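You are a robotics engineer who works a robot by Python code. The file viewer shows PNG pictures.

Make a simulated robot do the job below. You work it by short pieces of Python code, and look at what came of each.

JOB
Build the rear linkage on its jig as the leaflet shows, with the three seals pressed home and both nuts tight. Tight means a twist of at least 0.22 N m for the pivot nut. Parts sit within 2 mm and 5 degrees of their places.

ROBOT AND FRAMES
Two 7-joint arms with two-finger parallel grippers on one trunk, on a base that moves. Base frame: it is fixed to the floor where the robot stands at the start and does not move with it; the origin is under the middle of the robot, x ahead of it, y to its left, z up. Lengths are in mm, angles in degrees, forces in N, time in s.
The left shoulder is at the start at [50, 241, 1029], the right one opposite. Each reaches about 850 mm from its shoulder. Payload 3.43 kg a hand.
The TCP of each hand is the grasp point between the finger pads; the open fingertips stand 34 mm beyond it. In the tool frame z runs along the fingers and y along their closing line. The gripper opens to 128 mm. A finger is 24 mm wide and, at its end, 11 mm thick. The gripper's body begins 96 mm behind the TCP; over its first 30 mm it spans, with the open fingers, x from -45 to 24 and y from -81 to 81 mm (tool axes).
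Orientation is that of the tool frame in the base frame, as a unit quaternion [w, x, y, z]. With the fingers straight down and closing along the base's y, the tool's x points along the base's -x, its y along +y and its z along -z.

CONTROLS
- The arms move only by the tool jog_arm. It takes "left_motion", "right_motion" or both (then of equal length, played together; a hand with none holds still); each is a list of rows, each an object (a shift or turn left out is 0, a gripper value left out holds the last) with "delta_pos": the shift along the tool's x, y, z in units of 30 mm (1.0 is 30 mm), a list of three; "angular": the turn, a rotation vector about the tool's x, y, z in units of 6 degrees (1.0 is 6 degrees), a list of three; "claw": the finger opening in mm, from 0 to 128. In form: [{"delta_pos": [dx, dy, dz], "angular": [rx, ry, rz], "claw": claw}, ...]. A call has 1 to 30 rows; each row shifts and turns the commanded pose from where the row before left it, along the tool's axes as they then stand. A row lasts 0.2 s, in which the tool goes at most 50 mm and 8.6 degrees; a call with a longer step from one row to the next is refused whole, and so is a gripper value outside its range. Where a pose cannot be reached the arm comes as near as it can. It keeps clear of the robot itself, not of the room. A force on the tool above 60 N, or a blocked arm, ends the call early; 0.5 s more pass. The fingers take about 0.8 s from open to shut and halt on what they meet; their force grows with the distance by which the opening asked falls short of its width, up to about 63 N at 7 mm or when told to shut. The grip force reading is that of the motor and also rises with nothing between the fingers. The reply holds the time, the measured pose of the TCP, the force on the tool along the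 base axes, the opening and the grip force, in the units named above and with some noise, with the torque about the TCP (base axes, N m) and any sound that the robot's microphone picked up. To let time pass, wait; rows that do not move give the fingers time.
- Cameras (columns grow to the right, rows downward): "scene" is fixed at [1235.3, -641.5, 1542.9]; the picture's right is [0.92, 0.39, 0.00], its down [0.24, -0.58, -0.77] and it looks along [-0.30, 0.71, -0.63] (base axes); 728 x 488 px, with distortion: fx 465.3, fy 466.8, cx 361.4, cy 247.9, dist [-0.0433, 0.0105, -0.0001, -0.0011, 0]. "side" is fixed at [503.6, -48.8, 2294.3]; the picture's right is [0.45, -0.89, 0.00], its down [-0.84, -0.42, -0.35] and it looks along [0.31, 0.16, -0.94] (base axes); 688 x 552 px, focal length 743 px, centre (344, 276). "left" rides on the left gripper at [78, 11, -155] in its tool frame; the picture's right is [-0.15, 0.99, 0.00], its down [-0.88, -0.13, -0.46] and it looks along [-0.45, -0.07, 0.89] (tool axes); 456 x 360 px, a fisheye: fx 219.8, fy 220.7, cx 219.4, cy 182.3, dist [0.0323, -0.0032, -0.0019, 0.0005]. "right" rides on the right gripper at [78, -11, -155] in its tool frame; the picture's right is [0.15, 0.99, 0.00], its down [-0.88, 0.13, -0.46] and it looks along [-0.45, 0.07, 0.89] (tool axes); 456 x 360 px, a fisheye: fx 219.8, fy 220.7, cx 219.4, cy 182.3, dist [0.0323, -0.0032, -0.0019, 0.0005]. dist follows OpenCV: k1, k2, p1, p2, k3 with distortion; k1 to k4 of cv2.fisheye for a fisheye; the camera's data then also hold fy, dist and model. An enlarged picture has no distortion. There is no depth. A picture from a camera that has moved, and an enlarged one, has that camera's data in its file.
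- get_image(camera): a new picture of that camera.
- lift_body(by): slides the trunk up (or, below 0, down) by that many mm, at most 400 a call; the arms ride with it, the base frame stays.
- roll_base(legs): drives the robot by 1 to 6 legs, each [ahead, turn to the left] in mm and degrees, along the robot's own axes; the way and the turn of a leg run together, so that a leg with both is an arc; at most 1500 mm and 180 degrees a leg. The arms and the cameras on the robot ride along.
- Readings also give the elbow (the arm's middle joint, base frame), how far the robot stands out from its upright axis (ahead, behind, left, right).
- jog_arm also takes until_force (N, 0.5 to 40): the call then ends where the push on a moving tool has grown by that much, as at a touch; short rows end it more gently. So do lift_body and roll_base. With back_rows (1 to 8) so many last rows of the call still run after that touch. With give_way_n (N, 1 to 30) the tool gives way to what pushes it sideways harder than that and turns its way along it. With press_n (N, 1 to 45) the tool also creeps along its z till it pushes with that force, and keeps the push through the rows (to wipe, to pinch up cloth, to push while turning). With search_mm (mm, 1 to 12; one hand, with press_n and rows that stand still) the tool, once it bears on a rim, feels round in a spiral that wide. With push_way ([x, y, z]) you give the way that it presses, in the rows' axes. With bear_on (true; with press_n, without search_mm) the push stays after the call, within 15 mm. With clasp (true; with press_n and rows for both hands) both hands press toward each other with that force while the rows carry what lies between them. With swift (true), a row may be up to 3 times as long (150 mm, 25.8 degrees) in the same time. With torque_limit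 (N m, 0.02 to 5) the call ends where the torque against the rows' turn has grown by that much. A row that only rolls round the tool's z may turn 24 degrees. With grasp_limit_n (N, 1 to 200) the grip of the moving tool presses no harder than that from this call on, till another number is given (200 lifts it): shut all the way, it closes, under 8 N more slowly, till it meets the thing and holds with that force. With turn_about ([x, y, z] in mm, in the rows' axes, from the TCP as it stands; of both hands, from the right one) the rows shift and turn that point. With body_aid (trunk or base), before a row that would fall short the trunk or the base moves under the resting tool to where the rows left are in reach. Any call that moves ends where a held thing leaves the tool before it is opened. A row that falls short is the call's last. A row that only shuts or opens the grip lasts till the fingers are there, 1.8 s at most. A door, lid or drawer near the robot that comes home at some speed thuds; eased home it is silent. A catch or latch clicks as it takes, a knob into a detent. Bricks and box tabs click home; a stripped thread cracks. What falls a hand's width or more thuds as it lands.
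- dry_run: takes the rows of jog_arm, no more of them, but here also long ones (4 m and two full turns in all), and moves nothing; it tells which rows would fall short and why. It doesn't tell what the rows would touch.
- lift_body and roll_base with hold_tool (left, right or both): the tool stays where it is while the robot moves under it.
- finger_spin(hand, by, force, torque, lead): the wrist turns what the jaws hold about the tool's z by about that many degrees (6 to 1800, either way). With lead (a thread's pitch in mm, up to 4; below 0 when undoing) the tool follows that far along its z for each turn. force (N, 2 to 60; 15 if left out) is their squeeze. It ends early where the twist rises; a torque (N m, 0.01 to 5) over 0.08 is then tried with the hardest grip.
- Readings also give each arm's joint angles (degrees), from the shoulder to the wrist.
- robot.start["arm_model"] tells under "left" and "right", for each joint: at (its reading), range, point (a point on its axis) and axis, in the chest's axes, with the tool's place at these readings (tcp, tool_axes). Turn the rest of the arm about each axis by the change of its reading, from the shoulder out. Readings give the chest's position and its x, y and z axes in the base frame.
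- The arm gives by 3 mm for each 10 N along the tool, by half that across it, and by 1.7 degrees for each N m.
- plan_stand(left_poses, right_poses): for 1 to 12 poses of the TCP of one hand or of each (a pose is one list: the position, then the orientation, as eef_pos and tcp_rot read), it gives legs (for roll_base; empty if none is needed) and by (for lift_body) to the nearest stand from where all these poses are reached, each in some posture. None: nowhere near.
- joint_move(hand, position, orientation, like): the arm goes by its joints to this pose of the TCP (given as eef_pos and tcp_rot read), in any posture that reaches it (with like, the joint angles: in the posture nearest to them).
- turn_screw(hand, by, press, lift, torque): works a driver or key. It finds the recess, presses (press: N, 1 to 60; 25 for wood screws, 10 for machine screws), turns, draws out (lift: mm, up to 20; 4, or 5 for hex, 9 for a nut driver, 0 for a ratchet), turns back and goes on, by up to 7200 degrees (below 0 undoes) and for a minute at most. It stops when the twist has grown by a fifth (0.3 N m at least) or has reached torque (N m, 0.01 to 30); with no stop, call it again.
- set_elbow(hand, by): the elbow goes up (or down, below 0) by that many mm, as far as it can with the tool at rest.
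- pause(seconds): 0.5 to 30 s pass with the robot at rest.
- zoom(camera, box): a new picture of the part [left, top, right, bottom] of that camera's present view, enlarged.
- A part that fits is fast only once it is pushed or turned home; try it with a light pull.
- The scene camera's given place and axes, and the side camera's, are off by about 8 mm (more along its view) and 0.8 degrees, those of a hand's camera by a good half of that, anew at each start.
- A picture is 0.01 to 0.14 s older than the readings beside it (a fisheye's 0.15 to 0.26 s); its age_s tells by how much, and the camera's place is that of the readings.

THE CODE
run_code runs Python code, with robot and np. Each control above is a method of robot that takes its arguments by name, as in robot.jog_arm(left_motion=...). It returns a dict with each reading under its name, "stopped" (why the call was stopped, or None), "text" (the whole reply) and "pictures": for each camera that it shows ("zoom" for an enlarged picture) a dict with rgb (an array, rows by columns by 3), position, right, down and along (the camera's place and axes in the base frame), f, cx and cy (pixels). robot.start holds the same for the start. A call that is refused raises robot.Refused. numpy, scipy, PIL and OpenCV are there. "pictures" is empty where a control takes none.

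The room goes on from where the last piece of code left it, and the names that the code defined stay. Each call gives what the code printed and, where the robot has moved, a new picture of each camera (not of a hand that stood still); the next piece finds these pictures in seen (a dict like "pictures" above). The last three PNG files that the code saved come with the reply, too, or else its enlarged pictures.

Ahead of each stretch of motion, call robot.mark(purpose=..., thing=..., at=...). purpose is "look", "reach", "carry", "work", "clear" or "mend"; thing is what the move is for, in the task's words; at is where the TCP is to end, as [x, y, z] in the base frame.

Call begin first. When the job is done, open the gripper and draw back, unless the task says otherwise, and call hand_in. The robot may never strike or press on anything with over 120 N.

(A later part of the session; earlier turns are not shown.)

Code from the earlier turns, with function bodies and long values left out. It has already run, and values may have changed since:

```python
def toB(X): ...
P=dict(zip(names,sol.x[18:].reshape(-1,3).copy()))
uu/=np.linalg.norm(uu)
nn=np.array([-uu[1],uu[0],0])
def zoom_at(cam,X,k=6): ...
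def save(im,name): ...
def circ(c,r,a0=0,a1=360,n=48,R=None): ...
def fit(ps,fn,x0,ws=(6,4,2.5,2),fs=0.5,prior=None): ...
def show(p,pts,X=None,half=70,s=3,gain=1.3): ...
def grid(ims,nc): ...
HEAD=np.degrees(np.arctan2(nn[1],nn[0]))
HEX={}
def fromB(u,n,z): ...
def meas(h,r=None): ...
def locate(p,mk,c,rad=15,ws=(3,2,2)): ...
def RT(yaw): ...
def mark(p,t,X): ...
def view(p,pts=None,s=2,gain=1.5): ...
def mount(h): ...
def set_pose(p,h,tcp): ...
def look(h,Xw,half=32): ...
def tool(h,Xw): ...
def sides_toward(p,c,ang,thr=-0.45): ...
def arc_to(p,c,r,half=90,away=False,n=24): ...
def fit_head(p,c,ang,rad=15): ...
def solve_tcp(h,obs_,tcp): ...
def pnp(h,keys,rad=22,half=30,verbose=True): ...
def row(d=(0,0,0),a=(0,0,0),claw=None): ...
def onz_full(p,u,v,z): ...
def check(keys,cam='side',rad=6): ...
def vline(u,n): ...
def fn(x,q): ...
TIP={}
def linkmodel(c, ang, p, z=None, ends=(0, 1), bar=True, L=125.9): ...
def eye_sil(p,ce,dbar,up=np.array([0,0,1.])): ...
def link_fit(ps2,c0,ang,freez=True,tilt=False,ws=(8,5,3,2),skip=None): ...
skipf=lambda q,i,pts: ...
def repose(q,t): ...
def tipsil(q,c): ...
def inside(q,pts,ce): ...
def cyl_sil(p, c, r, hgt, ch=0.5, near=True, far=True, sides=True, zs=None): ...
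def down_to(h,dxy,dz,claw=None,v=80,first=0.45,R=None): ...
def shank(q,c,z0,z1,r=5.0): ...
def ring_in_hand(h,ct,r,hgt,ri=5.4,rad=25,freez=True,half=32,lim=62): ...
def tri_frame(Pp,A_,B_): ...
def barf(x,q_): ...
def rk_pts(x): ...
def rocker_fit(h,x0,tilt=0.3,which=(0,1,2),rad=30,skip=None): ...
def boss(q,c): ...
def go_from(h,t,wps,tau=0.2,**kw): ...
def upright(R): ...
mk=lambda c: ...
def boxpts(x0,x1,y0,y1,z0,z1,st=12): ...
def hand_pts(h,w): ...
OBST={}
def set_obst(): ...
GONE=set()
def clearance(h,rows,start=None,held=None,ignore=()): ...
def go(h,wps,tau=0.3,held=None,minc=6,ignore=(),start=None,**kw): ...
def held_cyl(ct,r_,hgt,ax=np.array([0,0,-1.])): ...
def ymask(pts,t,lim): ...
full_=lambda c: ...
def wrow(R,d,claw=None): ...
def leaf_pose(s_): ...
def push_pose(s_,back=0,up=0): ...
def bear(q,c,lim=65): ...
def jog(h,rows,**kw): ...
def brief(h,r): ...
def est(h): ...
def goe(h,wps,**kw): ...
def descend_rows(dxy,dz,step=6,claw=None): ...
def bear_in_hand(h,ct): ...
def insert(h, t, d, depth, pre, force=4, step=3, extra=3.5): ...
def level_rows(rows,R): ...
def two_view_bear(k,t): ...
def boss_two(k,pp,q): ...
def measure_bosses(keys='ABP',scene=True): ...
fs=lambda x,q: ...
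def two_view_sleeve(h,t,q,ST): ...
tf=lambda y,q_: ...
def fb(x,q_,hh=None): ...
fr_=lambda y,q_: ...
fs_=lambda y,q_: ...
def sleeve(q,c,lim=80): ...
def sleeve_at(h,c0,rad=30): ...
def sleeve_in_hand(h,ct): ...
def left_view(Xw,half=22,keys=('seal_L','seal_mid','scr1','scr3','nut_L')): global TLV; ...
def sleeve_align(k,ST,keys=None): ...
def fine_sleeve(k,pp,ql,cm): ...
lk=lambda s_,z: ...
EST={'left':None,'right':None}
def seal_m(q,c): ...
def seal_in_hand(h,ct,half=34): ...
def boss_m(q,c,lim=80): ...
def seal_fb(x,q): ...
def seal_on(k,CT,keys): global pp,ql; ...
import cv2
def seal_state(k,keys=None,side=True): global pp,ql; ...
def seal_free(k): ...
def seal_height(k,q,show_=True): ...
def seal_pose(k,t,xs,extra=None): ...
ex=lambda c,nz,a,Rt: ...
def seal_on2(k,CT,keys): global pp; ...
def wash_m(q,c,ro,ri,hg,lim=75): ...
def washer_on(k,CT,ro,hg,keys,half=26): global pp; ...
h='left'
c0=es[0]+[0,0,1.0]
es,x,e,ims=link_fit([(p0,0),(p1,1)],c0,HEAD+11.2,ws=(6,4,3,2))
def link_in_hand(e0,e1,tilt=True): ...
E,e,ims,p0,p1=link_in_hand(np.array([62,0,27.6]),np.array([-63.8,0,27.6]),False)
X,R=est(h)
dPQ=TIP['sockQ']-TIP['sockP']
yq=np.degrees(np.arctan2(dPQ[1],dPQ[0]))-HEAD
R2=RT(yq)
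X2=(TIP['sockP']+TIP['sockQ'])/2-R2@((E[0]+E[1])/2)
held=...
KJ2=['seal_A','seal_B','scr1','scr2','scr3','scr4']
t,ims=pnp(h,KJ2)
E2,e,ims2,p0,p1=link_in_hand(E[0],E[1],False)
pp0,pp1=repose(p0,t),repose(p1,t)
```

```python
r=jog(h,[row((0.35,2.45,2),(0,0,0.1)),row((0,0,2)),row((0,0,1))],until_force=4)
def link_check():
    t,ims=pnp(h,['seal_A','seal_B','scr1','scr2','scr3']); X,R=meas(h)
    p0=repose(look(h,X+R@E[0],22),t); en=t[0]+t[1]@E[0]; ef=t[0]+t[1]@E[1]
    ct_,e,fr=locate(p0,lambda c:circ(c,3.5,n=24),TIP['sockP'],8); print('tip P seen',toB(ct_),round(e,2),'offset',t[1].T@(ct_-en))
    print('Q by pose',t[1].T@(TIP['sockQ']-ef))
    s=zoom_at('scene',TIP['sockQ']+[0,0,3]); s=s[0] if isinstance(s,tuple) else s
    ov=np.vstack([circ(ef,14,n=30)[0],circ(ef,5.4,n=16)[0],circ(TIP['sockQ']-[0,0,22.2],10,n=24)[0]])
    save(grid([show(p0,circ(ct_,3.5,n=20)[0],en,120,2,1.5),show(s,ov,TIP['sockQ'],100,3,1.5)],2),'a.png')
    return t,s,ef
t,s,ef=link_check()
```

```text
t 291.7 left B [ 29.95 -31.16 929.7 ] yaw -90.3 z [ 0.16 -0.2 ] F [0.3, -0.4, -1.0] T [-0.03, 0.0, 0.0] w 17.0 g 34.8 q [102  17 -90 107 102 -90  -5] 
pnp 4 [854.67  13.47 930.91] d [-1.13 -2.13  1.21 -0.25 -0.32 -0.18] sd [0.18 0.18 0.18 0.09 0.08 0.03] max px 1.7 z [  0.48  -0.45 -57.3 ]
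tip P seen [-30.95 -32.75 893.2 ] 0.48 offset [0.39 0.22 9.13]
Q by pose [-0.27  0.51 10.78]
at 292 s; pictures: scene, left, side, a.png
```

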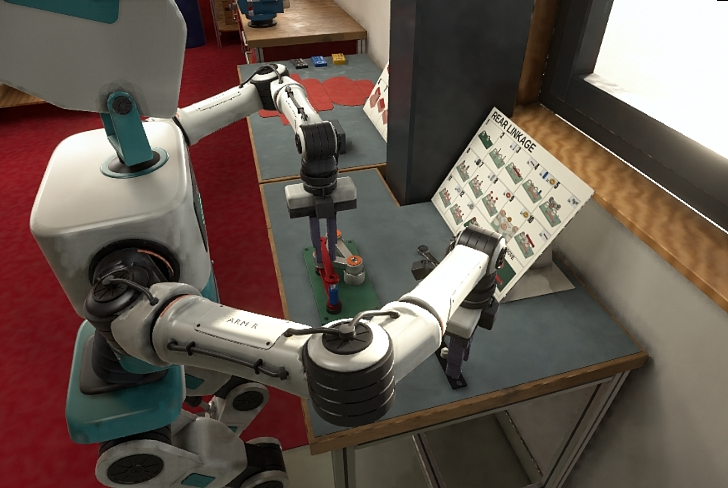

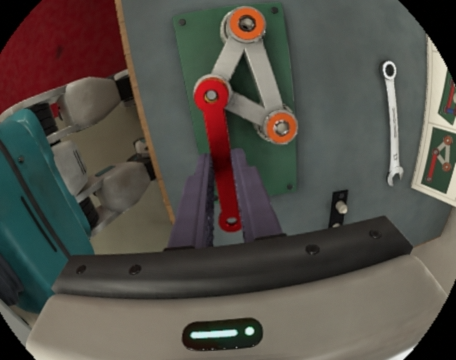

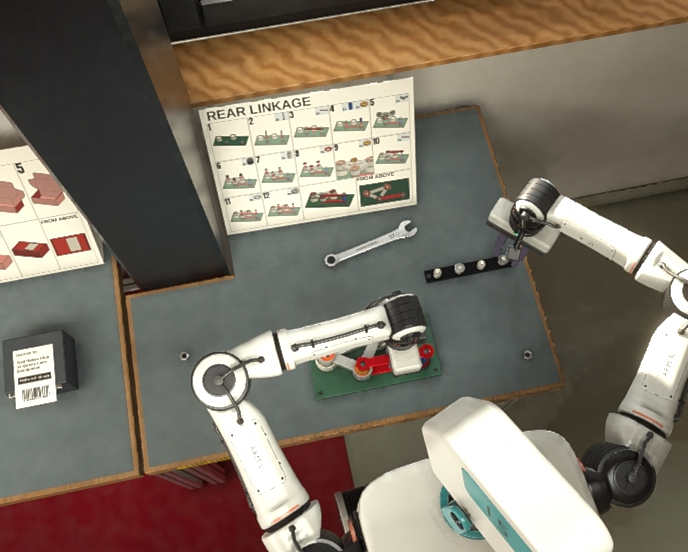

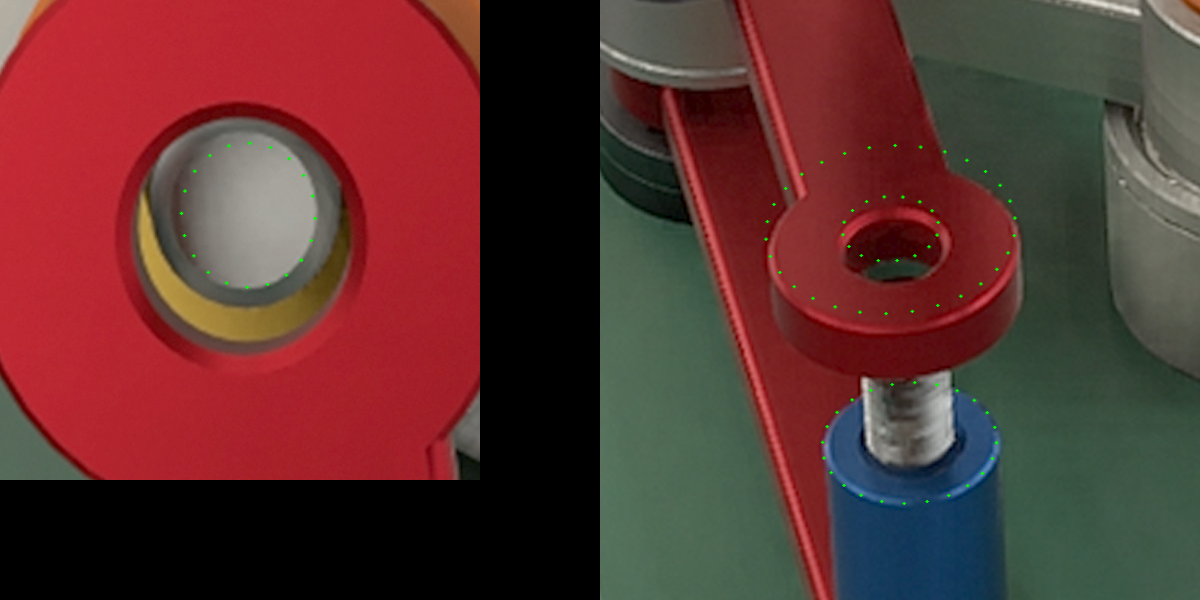

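```python
z0=meas(h)[0][2]
rows=[row((0.25,0.1,0.8)),row((0,0,1.5)),row((0,0,2)),row((0,0,3))]+[row((0,0,4.4))]*3+[row((0,0,1.6))]*4
r=jog(h,rows,until_force=6); print('down',z0-meas(h)[0][2])
t,s,ef=link_check()
```

```text
t 294.6 left B [ 30.75 -30.64 907.6 ] yaw -90.3 z [ 0.16 -0.2 ] F [-0.5, 0.3, 2.6] T [0.22, 0.15, 0.02] w 17.0 g 34.5 q [100  17 -92 108  99 -88  -4] STOP
  > stopped in row 11 
down 22.100000000000023
pnp 5 [855.42  13.15 907.6 ] d [-1.28 -2.15  0.   -0.24  0.05 -0.08] sd [0.14 0.12 0.22 0.08 0.1  0.05] max px 2.3 z [  0.11  -0.45 -57.3 ]
tip P seen [-30.3  -32.73 893.2 ] 0.33 offset [  0.13   0.06 -13.92]
Q by pose [  0.12   0.12 -12.8 ]
at 295 s; pictures: scene, left, side, a.png
```

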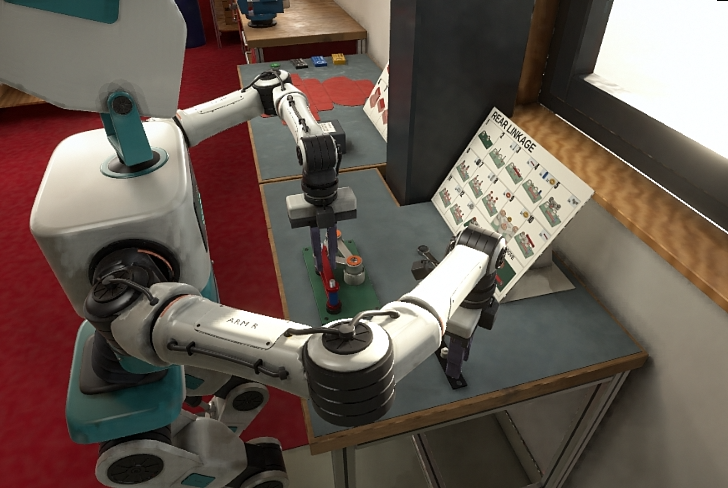

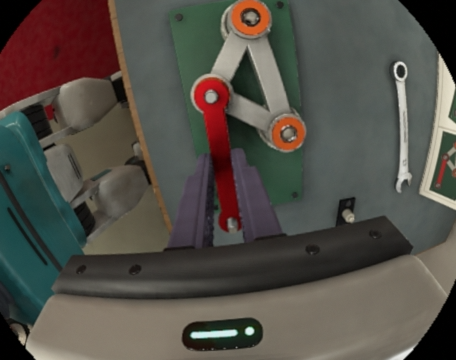

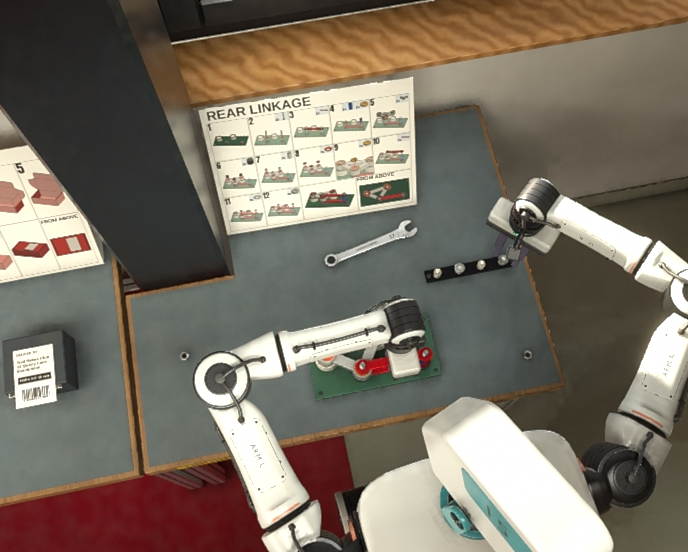

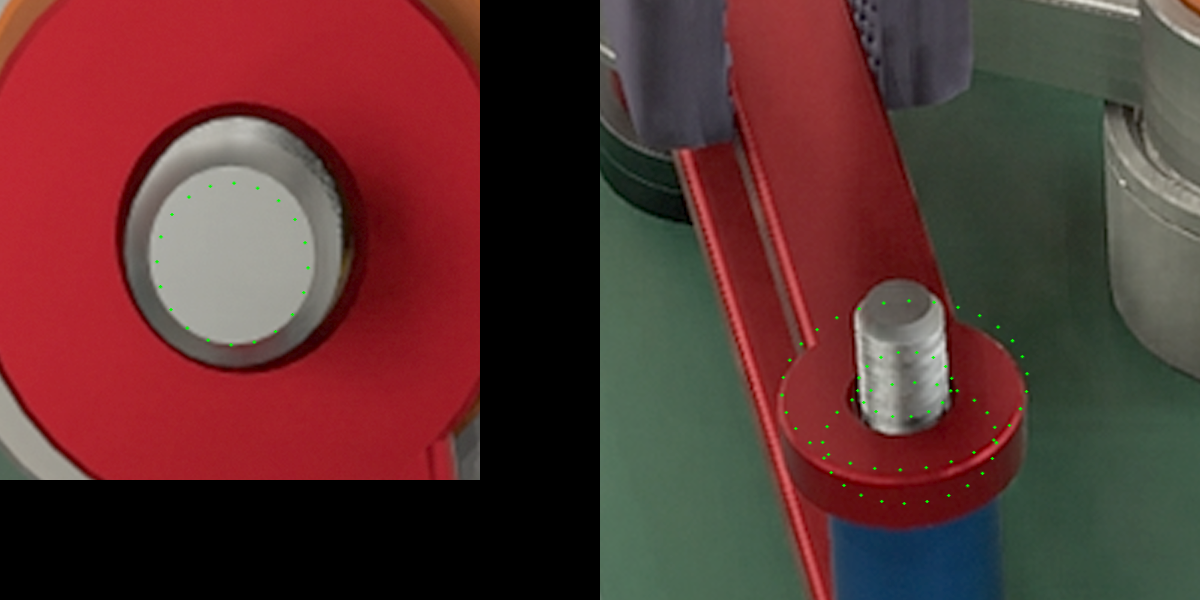

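```python
X,R=meas(h); EST[h]=(X,RT(-90.3)); mark('clear','upper red link',X+[0,0,40])
r=jog(h,[row(claw=28)],grasp_limit_n=200)
yn=(HEX['nut_L'][4]-HEAD-90+60+30+40)%60-30-40; print(yn,toB(P['nut_L']))
X2=np.r_[P['nut_L'][:2],857]; mark('reach','pivot nut',X2)
r=goe(h,[dict(X=X+[0,0,45],R=RT(-90.3),v=120),dict(X=fromB(-150,15,955),R=RT(-70),v=240,claw=32),dict(X=X2+uu*30+[0,0,55],R=RT(yn),v=240),dict(X=X2,R=RT(yn),v=100)],minc=4)
EST[h]=None; TLV=None
h='right'
p=look(h,P['wash2'],30)
c,e,fr=locate(p,lambda c:wash_m(p,c,10.6,5.4,2.0,80),P['wash2'],25); x,e2,n=fit(p,lambda x,q:wash_m(q,x,10.6,5.4,2.0,80),c,ws=(3,2,2))
print('fixed',tool(h,c),e,'free',tool(h,x),e2)
t,ims=pnp(h,['wash2','wash1','nut_R']); print(t[1].T@(P['wash2']-t[0]))
s=zoom_at('scene',P['wash1'])
save(grid([view(p,wash_m(p,x,10.6,5.4,2.0,80)[0],1.5),cv2.resize(ims[1],None,fx=1.5,fy=1.5)],2),'a.png')
```

```text
t 295.7 left B [ 30.76 -30.78 907.7 ] yaw -90.3 z [ 0.16 -0.2 ] F [0.1, 0.0, -1.5] T [0.02, -0.01, 0.01] w 28.2 g 0.0 q [100  17 -92 108  99 -88  -4] 
-40.33054012472208 [-380.     78.81  807.42]
clear {'bench': (23.6, 17), 'boltP': (25.0, 5), 'bossB': (22.0, 0), 'bossP': (33.0, 0)}
t 299.5 left B [-380.65   79.9   858.6 ] yaw -40.6 z [-0.22  0.23] F [-0.3, 0.4, 0.4] T [-0.02, 0.01, 0.02] w 32.0 g 0.1 q [ 94  60 -97  82  92 -87 -24] 
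fixed [ 1.52  2.53 50.36] 0.25372662701471865 free [ 1.55  2.53 50.29] 0.27447980198441835
pnp 3 [1177.63 -102.08  868.82] d [ 2.43 -3.28 -1.88  0.17  0.29  0.01] sd [0.19 0.14 0.26 0.13 0.17 0.03] max px 0.2 z [  0.04   0.04 -57.3 ]
[ 2.42  2.38 48.5 ]
at 299 s; pictures: scene, left, side, a.png
```

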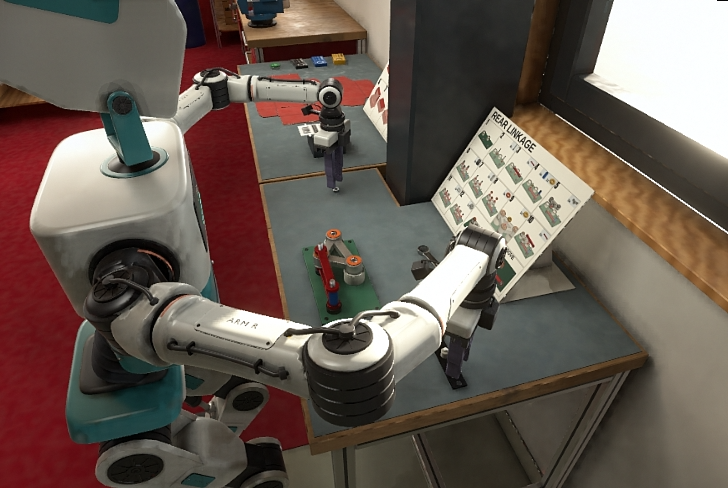

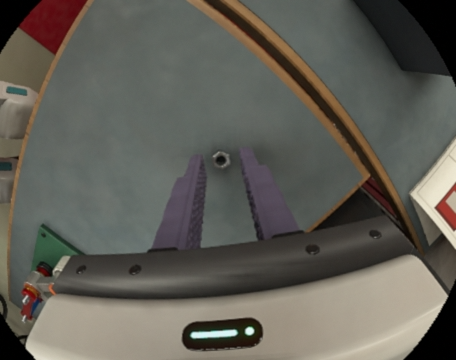

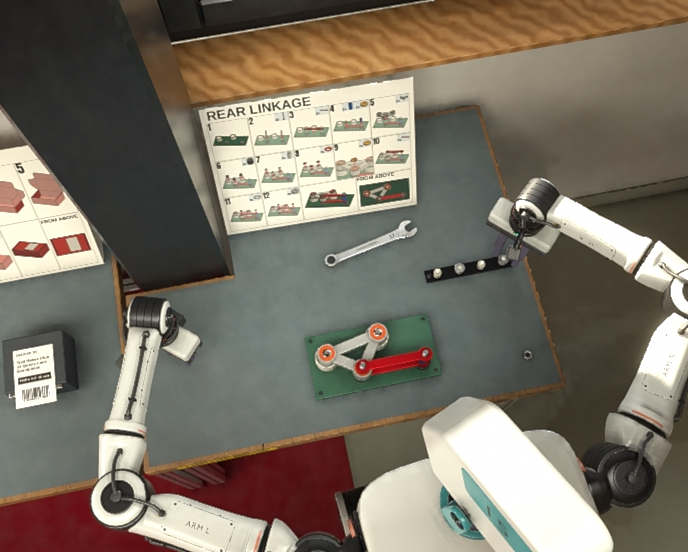

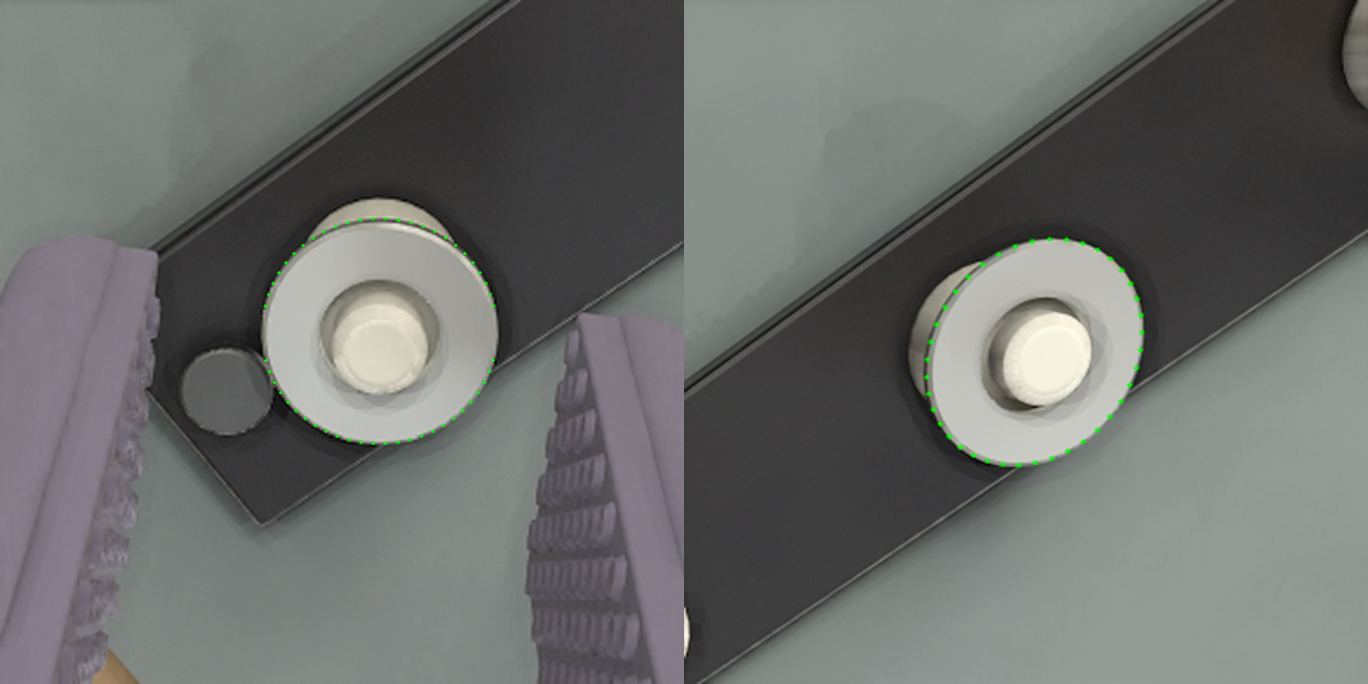

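```python
h='right'; EST[h]=None; X,R=meas(h); mark('reach','first steel washer',X+R@np.array([2,2.4,19]))
r=jog(h,descend_rows((1.7,2.45),19.0,claw=30)+[row(claw=0)],grasp_limit_n=30)
CT,e,p,pts=ring_in_hand(h,np.array([0,0,29.8]),10.6,2.0); print(CT,e); save(view(p,pts,1.5),'a.png')
```

```text
t 301.9 right B [315.74 149.23 851.3 ] yaw -44.9 z [ 0.33 -0.25] F [0.5, 0.1, 0.5] T [0.03, -0.05, 0.03] w 19.8 g 30.6 q [ 101   46 -109   85  -82   80  -93] 
[-0.29 -0.14 30.08] 0.19271076826113437
at 302 s; pictures: scene, right, side, a.png
```

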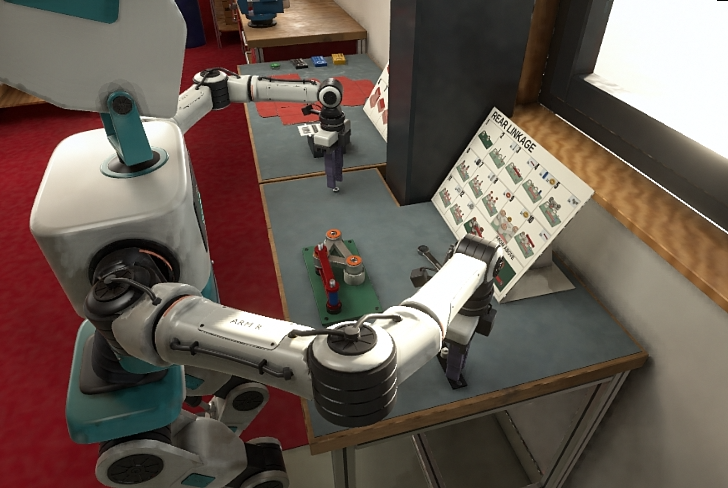

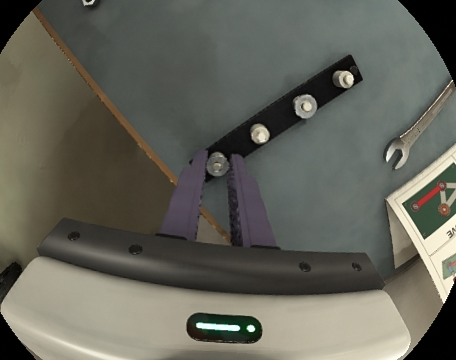

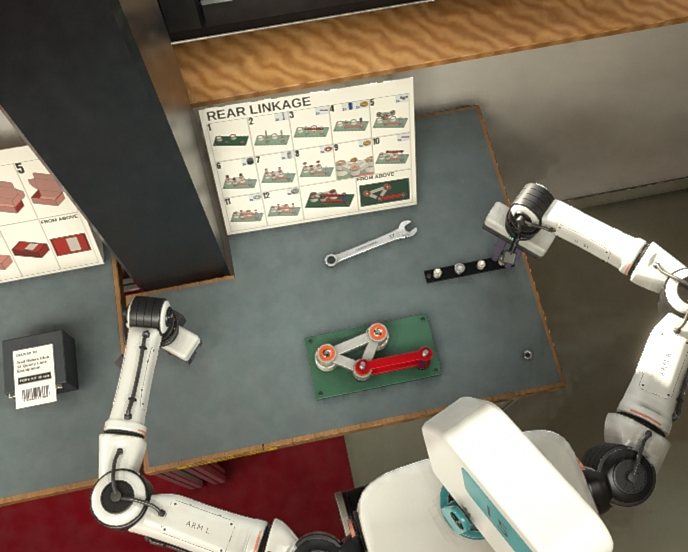

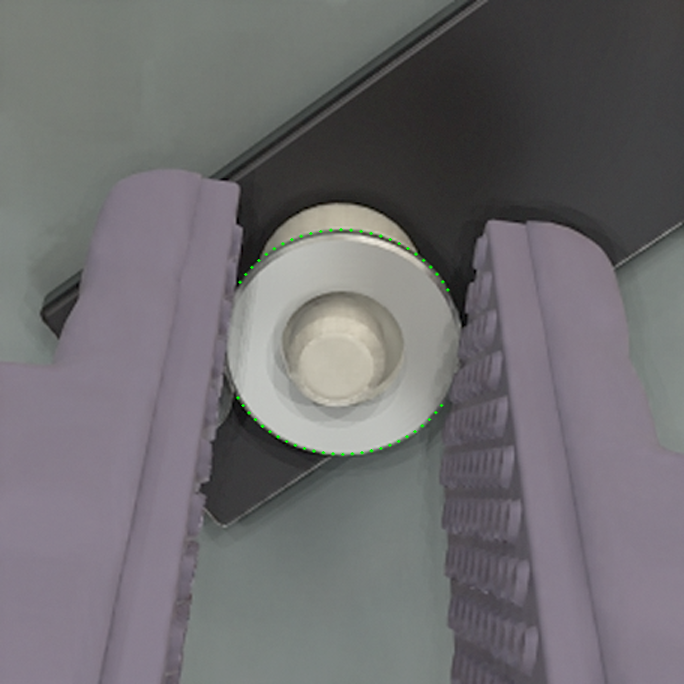

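```python
CT=np.array([-0.2,-0.14,29.8]); GONE.add('wash2'); set_obst()
def add_link_obst():
    for k in 'ABP': OBST['boss'+k]=OBST['boss'+k][:3]+(866,)
    for i,s_ in enumerate(np.linspace(0,1,8)):
        b=toB(TIP['sockP']*(1-s_)+TIP['sockQ']*s_); OBST['link%d'%i]=(b[0],b[1],14 if i in (0,7) else 11,879)
add_link_obst()
X,R=est(h); R2=RT(-45); X2=np.r_[TIP['sockP'][:2],0]-R2@CT; X2[2]=932
mark('carry','first steel washer',np.r_[X2[:2],913])
r=goe(h,[dict(X=X+[0,0,16],R=R,v=60),dict(X=X+[0,0,70],R=R,v=160),dict(X=fromB(140,60,955),R=R2,v=230),dict(X=X2+uu*18+nn*12+[0,0,20],R=R2,v=180),dict(X=X2+[0,0,8],R=R2,v=60),dict(X=X2,R=R2,v=50)],held=held_cyl(CT,10.6,2),minc=3)
t,c=washer_on('sockP',CT,10.6,2.0,['seal_A','seal_B','scr1','scr3','scr4'])
```

```text
clear {'bench': (18.0, 0), 'boltP': (6.8, 19), 'bossP': (32.0, 19), 'link0': (19.0, 19), 'link1': (19.0, 19), 'link2': (19.3, 19), 'link3': (28.0, 19)}
t 306.1 right B [-29.81 -33.25 932.9 ] yaw -45.0 z [-0.24 -0.1 ] F [-0.5, 0.9, 0.5] T [-0.02, 0.02, -0.02] w 19.7 g 30.4 q [110   1 -98  92 -70  82 -42] 
pnp 5 [818.04  61.79 931.55] d [ 1.04  0.69 -1.35 -0.54 -0.01 -0.03] sd [0.17 0.22 0.3  0.07 0.1  0.11] max px 2.2 z [ -0.23  -0.64 -57.3 ]
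washer [-29.35 -32.17 901.76] 0.25 free in tool [-0.13 -0.03 29.62] 
tip known [-30.44 -33.13 893.2 ] offset tool [1.43 0.17 6.56]
at 306 s; pictures: scene, right, side, a.png
```

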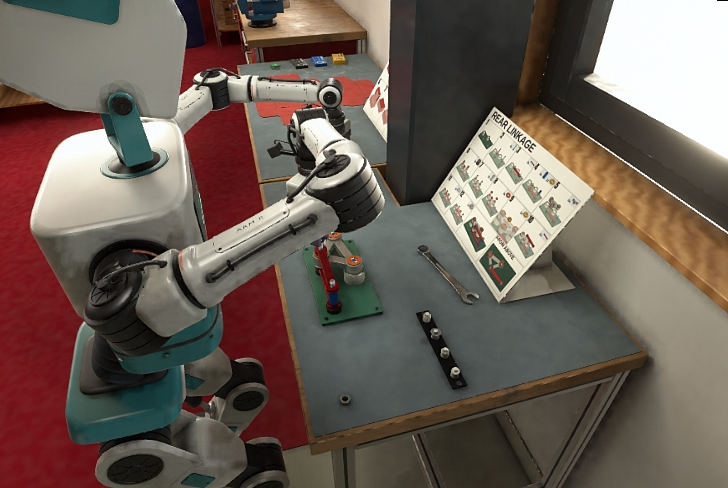

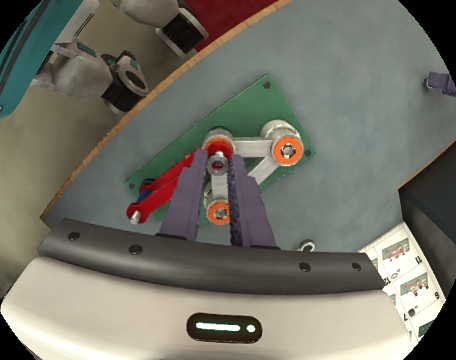

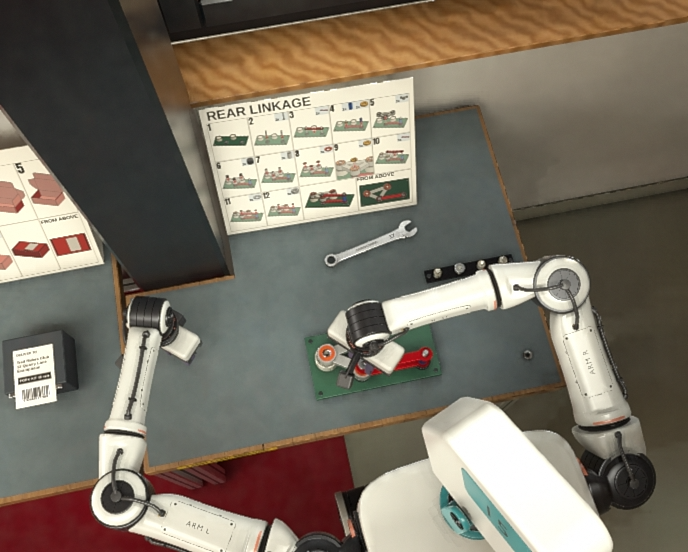

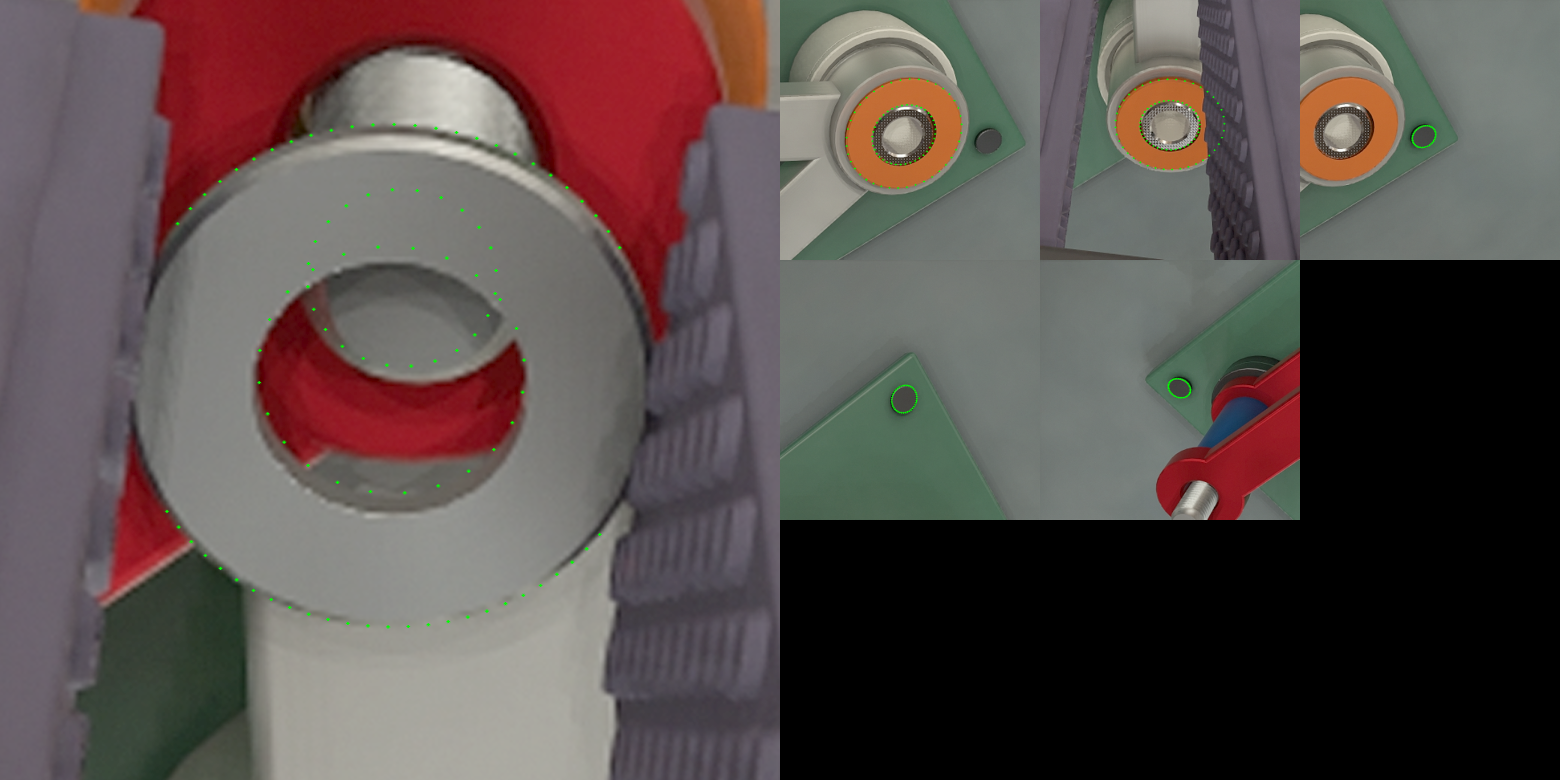

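```python
r=jog(h,[row((1.15,0.85,2)),row((0,0,2)),row((0,0,1.2))],until_force=3)
t,c=washer_on('sockP',CT,10.6,2.0,['seal_A','seal_B','scr1','scr3','scr4'])
```

```text
t 307.1 right B [-30.83 -32.44 927.6 ] yaw -45.0 z [-0.24 -0.1 ] F [0.1, 0.0, -0.4] T [0.0, 0.01, 0.01] w 19.7 g 31.1 q [110   1 -99  92 -70  81 -42] 
pnp 5 [816.7   62.04 927.19] d [-0.3  -0.36 -0.41 -0.39  0.07 -0.02] sd [0.18 0.21 0.29 0.08 0.1  0.1 ] max px 2.0 z [ -0.3   -0.49 -57.3 ]
washer [-30.5  -33.06 897.39] 0.24 free in tool [-0.05 -0.03 29.47] 
tip known [-30.44 -33.13 893.2 ] offset tool [-0.01 -0.07  2.19]
at 307 s; pictures: scene, right, side, a.png
```

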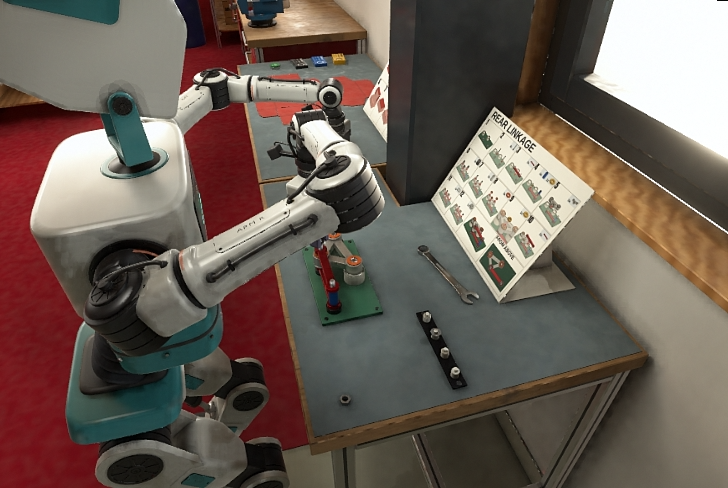

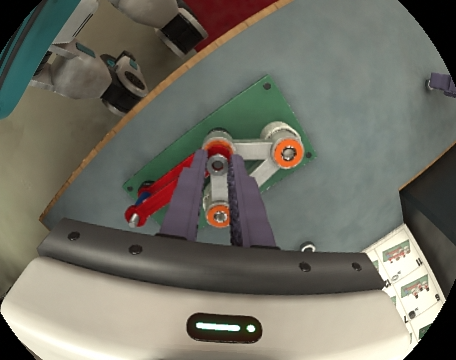

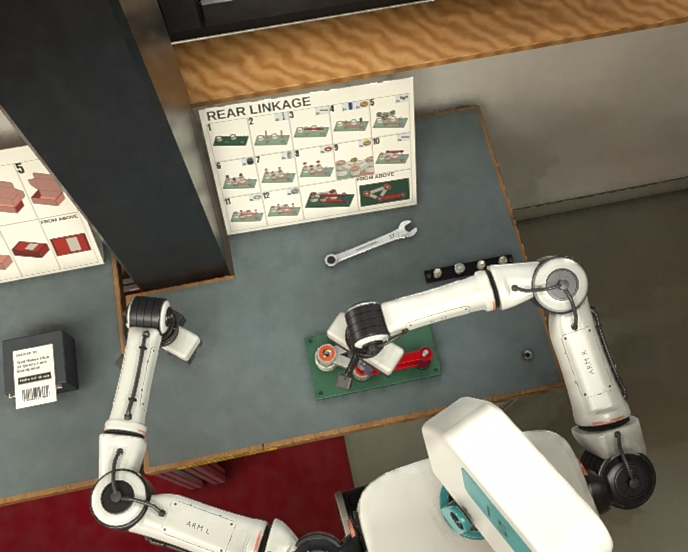

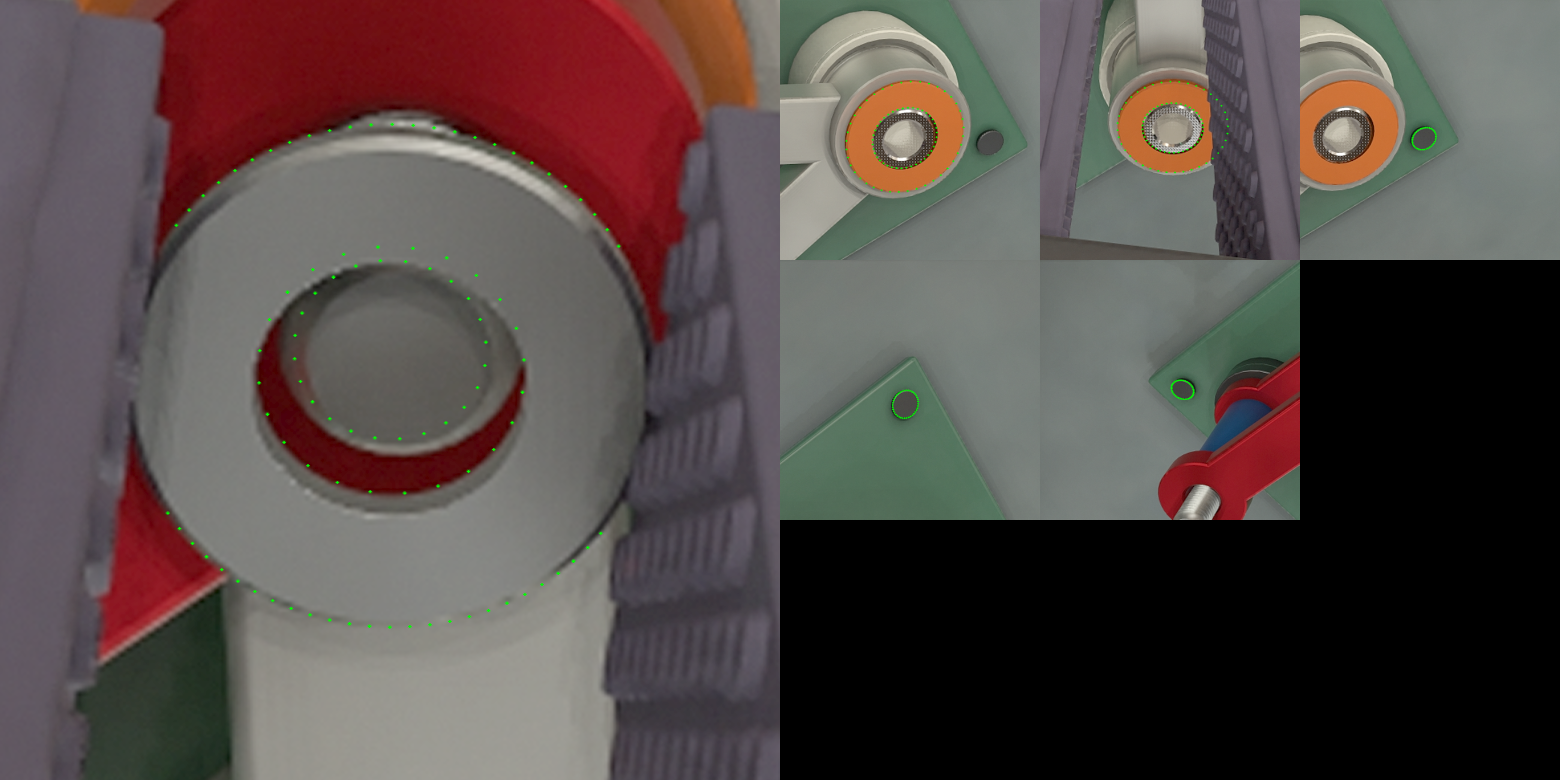

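```python
z0=meas(h)[0][2]
rows=[row((-0.15,0.35,1.2)),row((0,0,1.8)),row((0,0,2.5)),row((0,0,3.5)),row((0,0,3))]+[row((0,0,1.4))]*3
r=jog(h,rows,until_force=4); dz=z0-meas(h)[0][2]; print('down',dz)
assert dz>11
X,R=meas(h); EST[h]=(X,RT(-45)); mark('clear','first steel washer',X+[0,0,32])
r=jog(h,[row(claw=30)],grasp_limit_n=200)
p=look(h,TIP['sockP']-[0,0,12],26); im0=p['rgb']
X2=np.r_[P['wash1'][:2],P['wash1'][2]+34+16]; mark('reach','second steel washer',X2)
r=goe(h,[dict(X=X+[0,0,42],R=RT(-45),v=110),dict(X=fromB(90,50,955),R=RT(-45),v=220),dict(X=X2+[0,0,45],R=RT(-45),v=220),dict(X=X2,R=RT(-45),v=90)],ignore=('link0','link1','link2'),minc=4)
EST[h]=None
p=look(h,P['wash1'],30)
c,e,fr=locate(p,lambda c:wash_m(p,c,10.6,5.4,2.0,80),P['wash1'],25); x,e2,n=fit(p,lambda x,q:wash_m(q,x,10.6,5.4,2.0,80),c,ws=(3,2,2))
print('fixed',tool(h,c),e,'free',tool(h,x),e2); a,b=tool(h,c),tool(h,x)
s=zoom_at('scene',TIP['sockP'])
save(grid([im0,view(p,wash_m(p,x,10.6,5.4,2.0,80)[0],1)],2),'a.png'); save(s['rgb'],'b.png')
```

```text
t 309.7 right B [-32.96 -30.62 912.6 ] yaw -45.0 z [-0.24 -0.1 ] F [-0.2, -0.1, -0.5] T [-0.02, -0.02, 0.02] w 19.7 g 30.5 q [ 108    0 -100   93  -72   80  -42] STOP
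  > stopped in row 8 (
down 15.0
t 310.4 right B [-32.96 -30.62 912.7 ] yaw -45.0 z [-0.24 -0.1 ] F [0.6, -0.2, -0.5] T [-0.03, -0.02, 0.0] w 29.8 g 0.1 q [ 108    0 -100   93  -72   80  -42] 
clear {'wash1': (12.8, 15), 'boltP': (6.5, 2), 'bossA': (29.8, 0), 'bossP': (12.6, 0), 'link3': (19.6, 1)}
t 313.8 right B [223.72 146.08 869.3 ] yaw -45.0 z [-0.24 -0.1 ] F [0.3, -0.5, 0.7] T [0.04, -0.02, -0.01] w 29.8 g 0.0 q [ 101   35 -106   84  -80   82  -83] 
fixed [ 0.02  4.34 49.  ] 0.25046467524363625 free [ 0.09  4.33 48.81] 0.24664299775471138
at 314 s; pictures: scene, right, side, a.png, b.png
```

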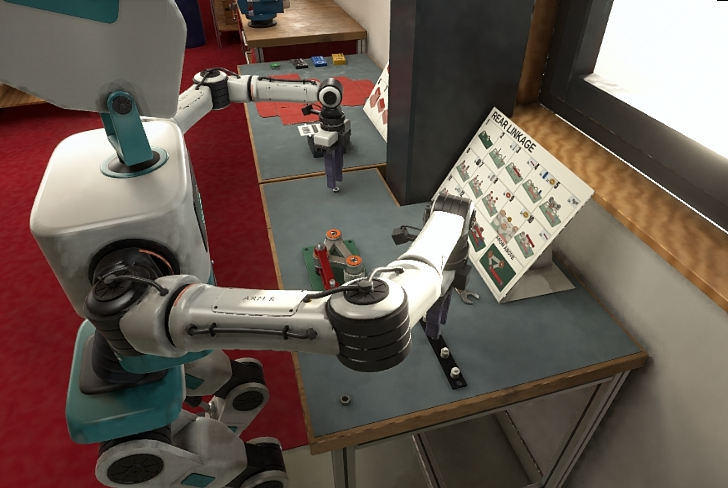

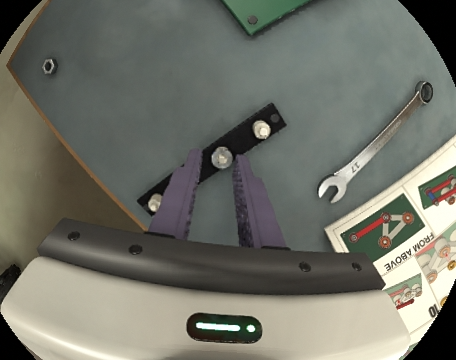

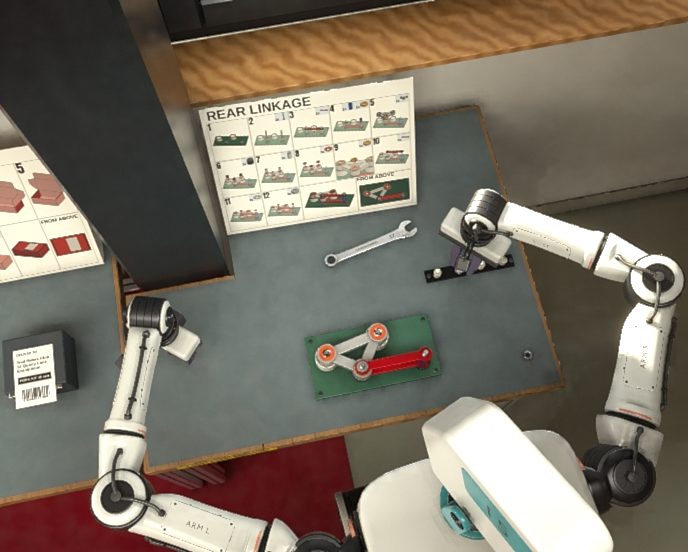

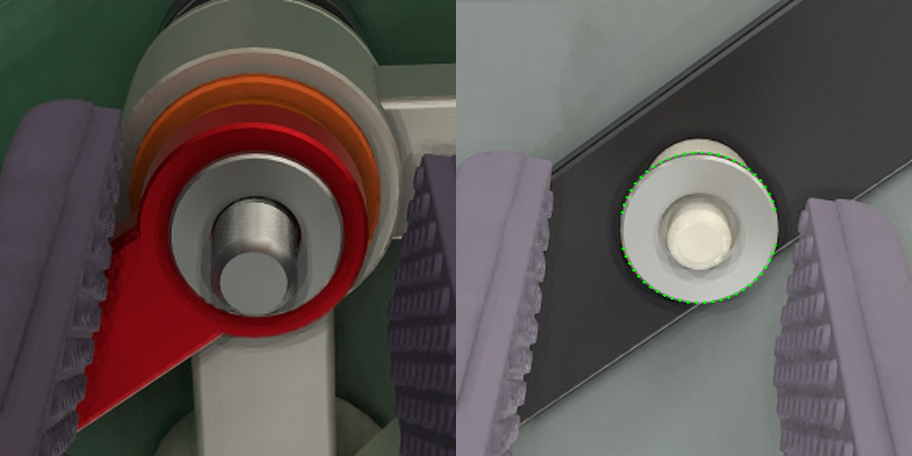

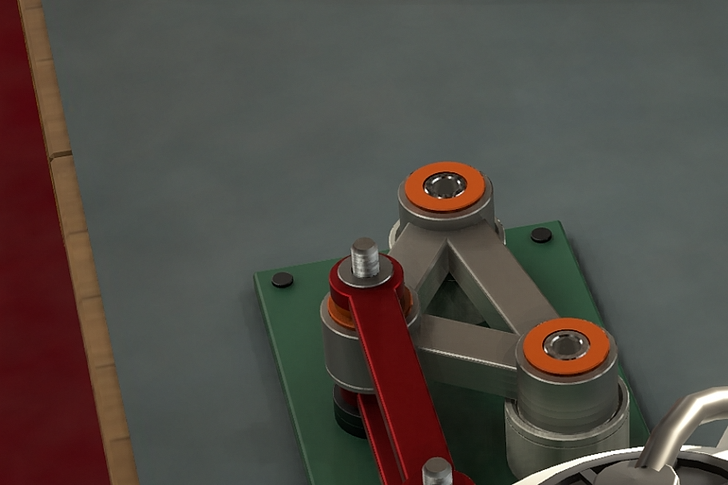

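```python
X,R=meas(h); mark('reach','second steel washer',X+R@np.array([0.3,4.3,18.5]))
r=jog(h,descend_rows((0.2,4.3),18.3,claw=None)+[row(claw=0)],grasp_limit_n=30)
CT,e,p,pts=ring_in_hand(h,np.array([0,0,29.8]),10.6,2.0); print(CT,e); save(view(p,pts,1.5),'a.png')
```

```text
t 316.9 right B [220.45 148.55 852.5 ] yaw -45.0 z [-0.13 -0.22] F [-0.3, -0.6, -0.5] T [0.02, 0.02, -0.01] w 19.7 g 30.8 q [  99   34 -106   83  -81   80  -83] 
[ 0.98 -0.14 30.92] 0.24572153364626637
at 317 s; pictures: scene, right, side, a.png
```

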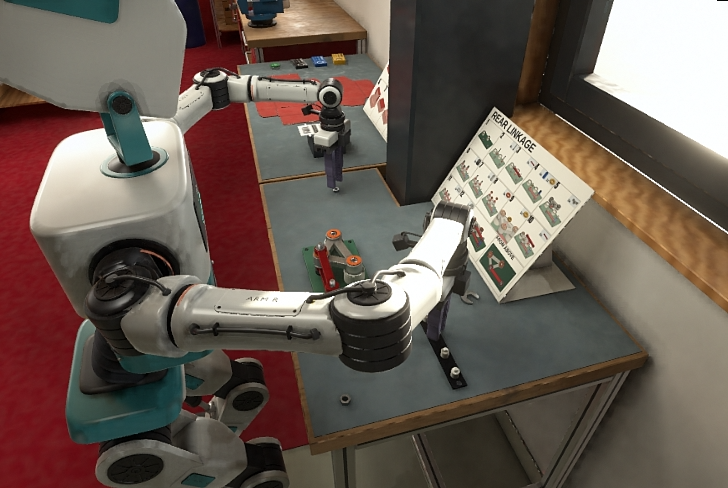

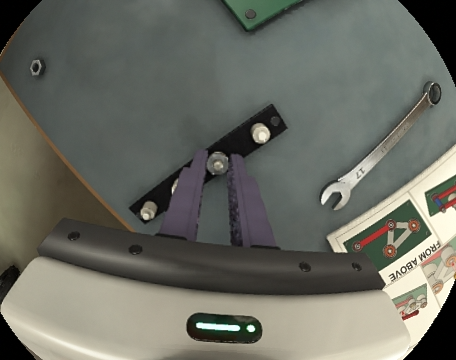

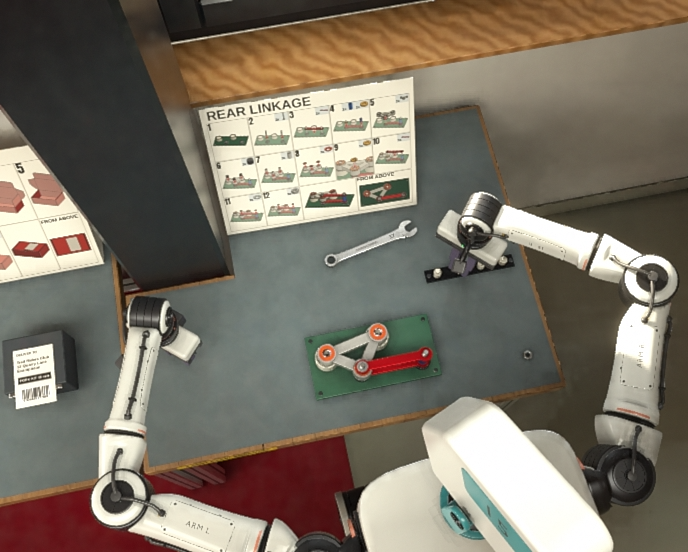

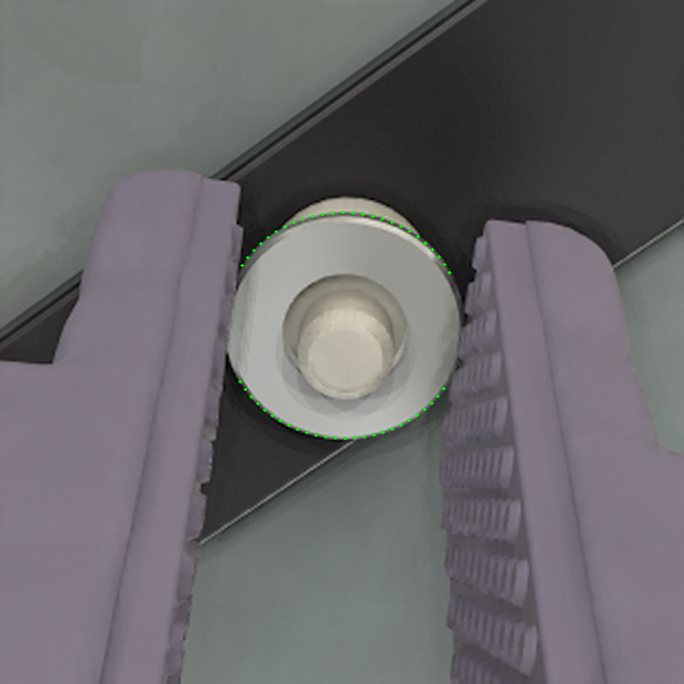

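```python
CT=np.array([1.0,-0.14,30.7]); GONE.add('wash1'); set_obst(); add_link_obst()
X,R=est(h); R2=RT(-45); X2=np.r_[TIP['sockQ'][:2],0]-R2@CT; X2[2]=932.5
mark('carry','second steel washer',np.r_[X2[:2],913])
r=goe(h,[dict(X=X+[0,0,16],R=R,v=60),dict(X=X+[0,0,66],R=R,v=160),dict(X=X2+uu*20+nn*28+[0,0,22],R=R2,v=200),dict(X=X2+[0,0,8],R=R2,v=60),dict(X=X2,R=R2,v=50)],held=held_cyl(CT,10.6,2),minc=3)
KQ=['seal_A','seal_B','scr1','scr2','scr3','scr4']
t,c=washer_on('sockQ',CT,10.6,2.0,KQ)
```

```text
clear {'bench': (17.9, 0), 'boltQ': (6.6, 15), 'spacer': (27.5, 15), 'link4': (28.8, 15), 'link5': (19.9, 15), 'link6': (19.5, 15), 'link7': (19.5, 15)}
t 320.2 right B [ 94.55 -31.51 931.6 ] yaw -45.0 z [-0.12 -0.11] F [1.2, -0.6, 0.1] T [0.0, 0.0, -0.01] w 19.7 g 30.2 q [ 112   24 -100  114  -72   82  -44] 
pnp 4 [895.41 -38.08 933.17] d [-0.29 -2.88  1.57 -0.28 -0.08 -0.1 ] sd [0.23 0.26 0.16 0.12 0.11 0.04] max px 2.2 z [ -0.04  -0.39 -57.3 ]
washer [ 95.99 -34.48 902.47] 0.25 free in tool [ 0.83 -0.02 31.49] 
tip known [ 95.57 -33.32 893.2 ] offset tool [-0.52  1.17  7.26]
at 320 s; pictures: scene, right, side, a.png
```

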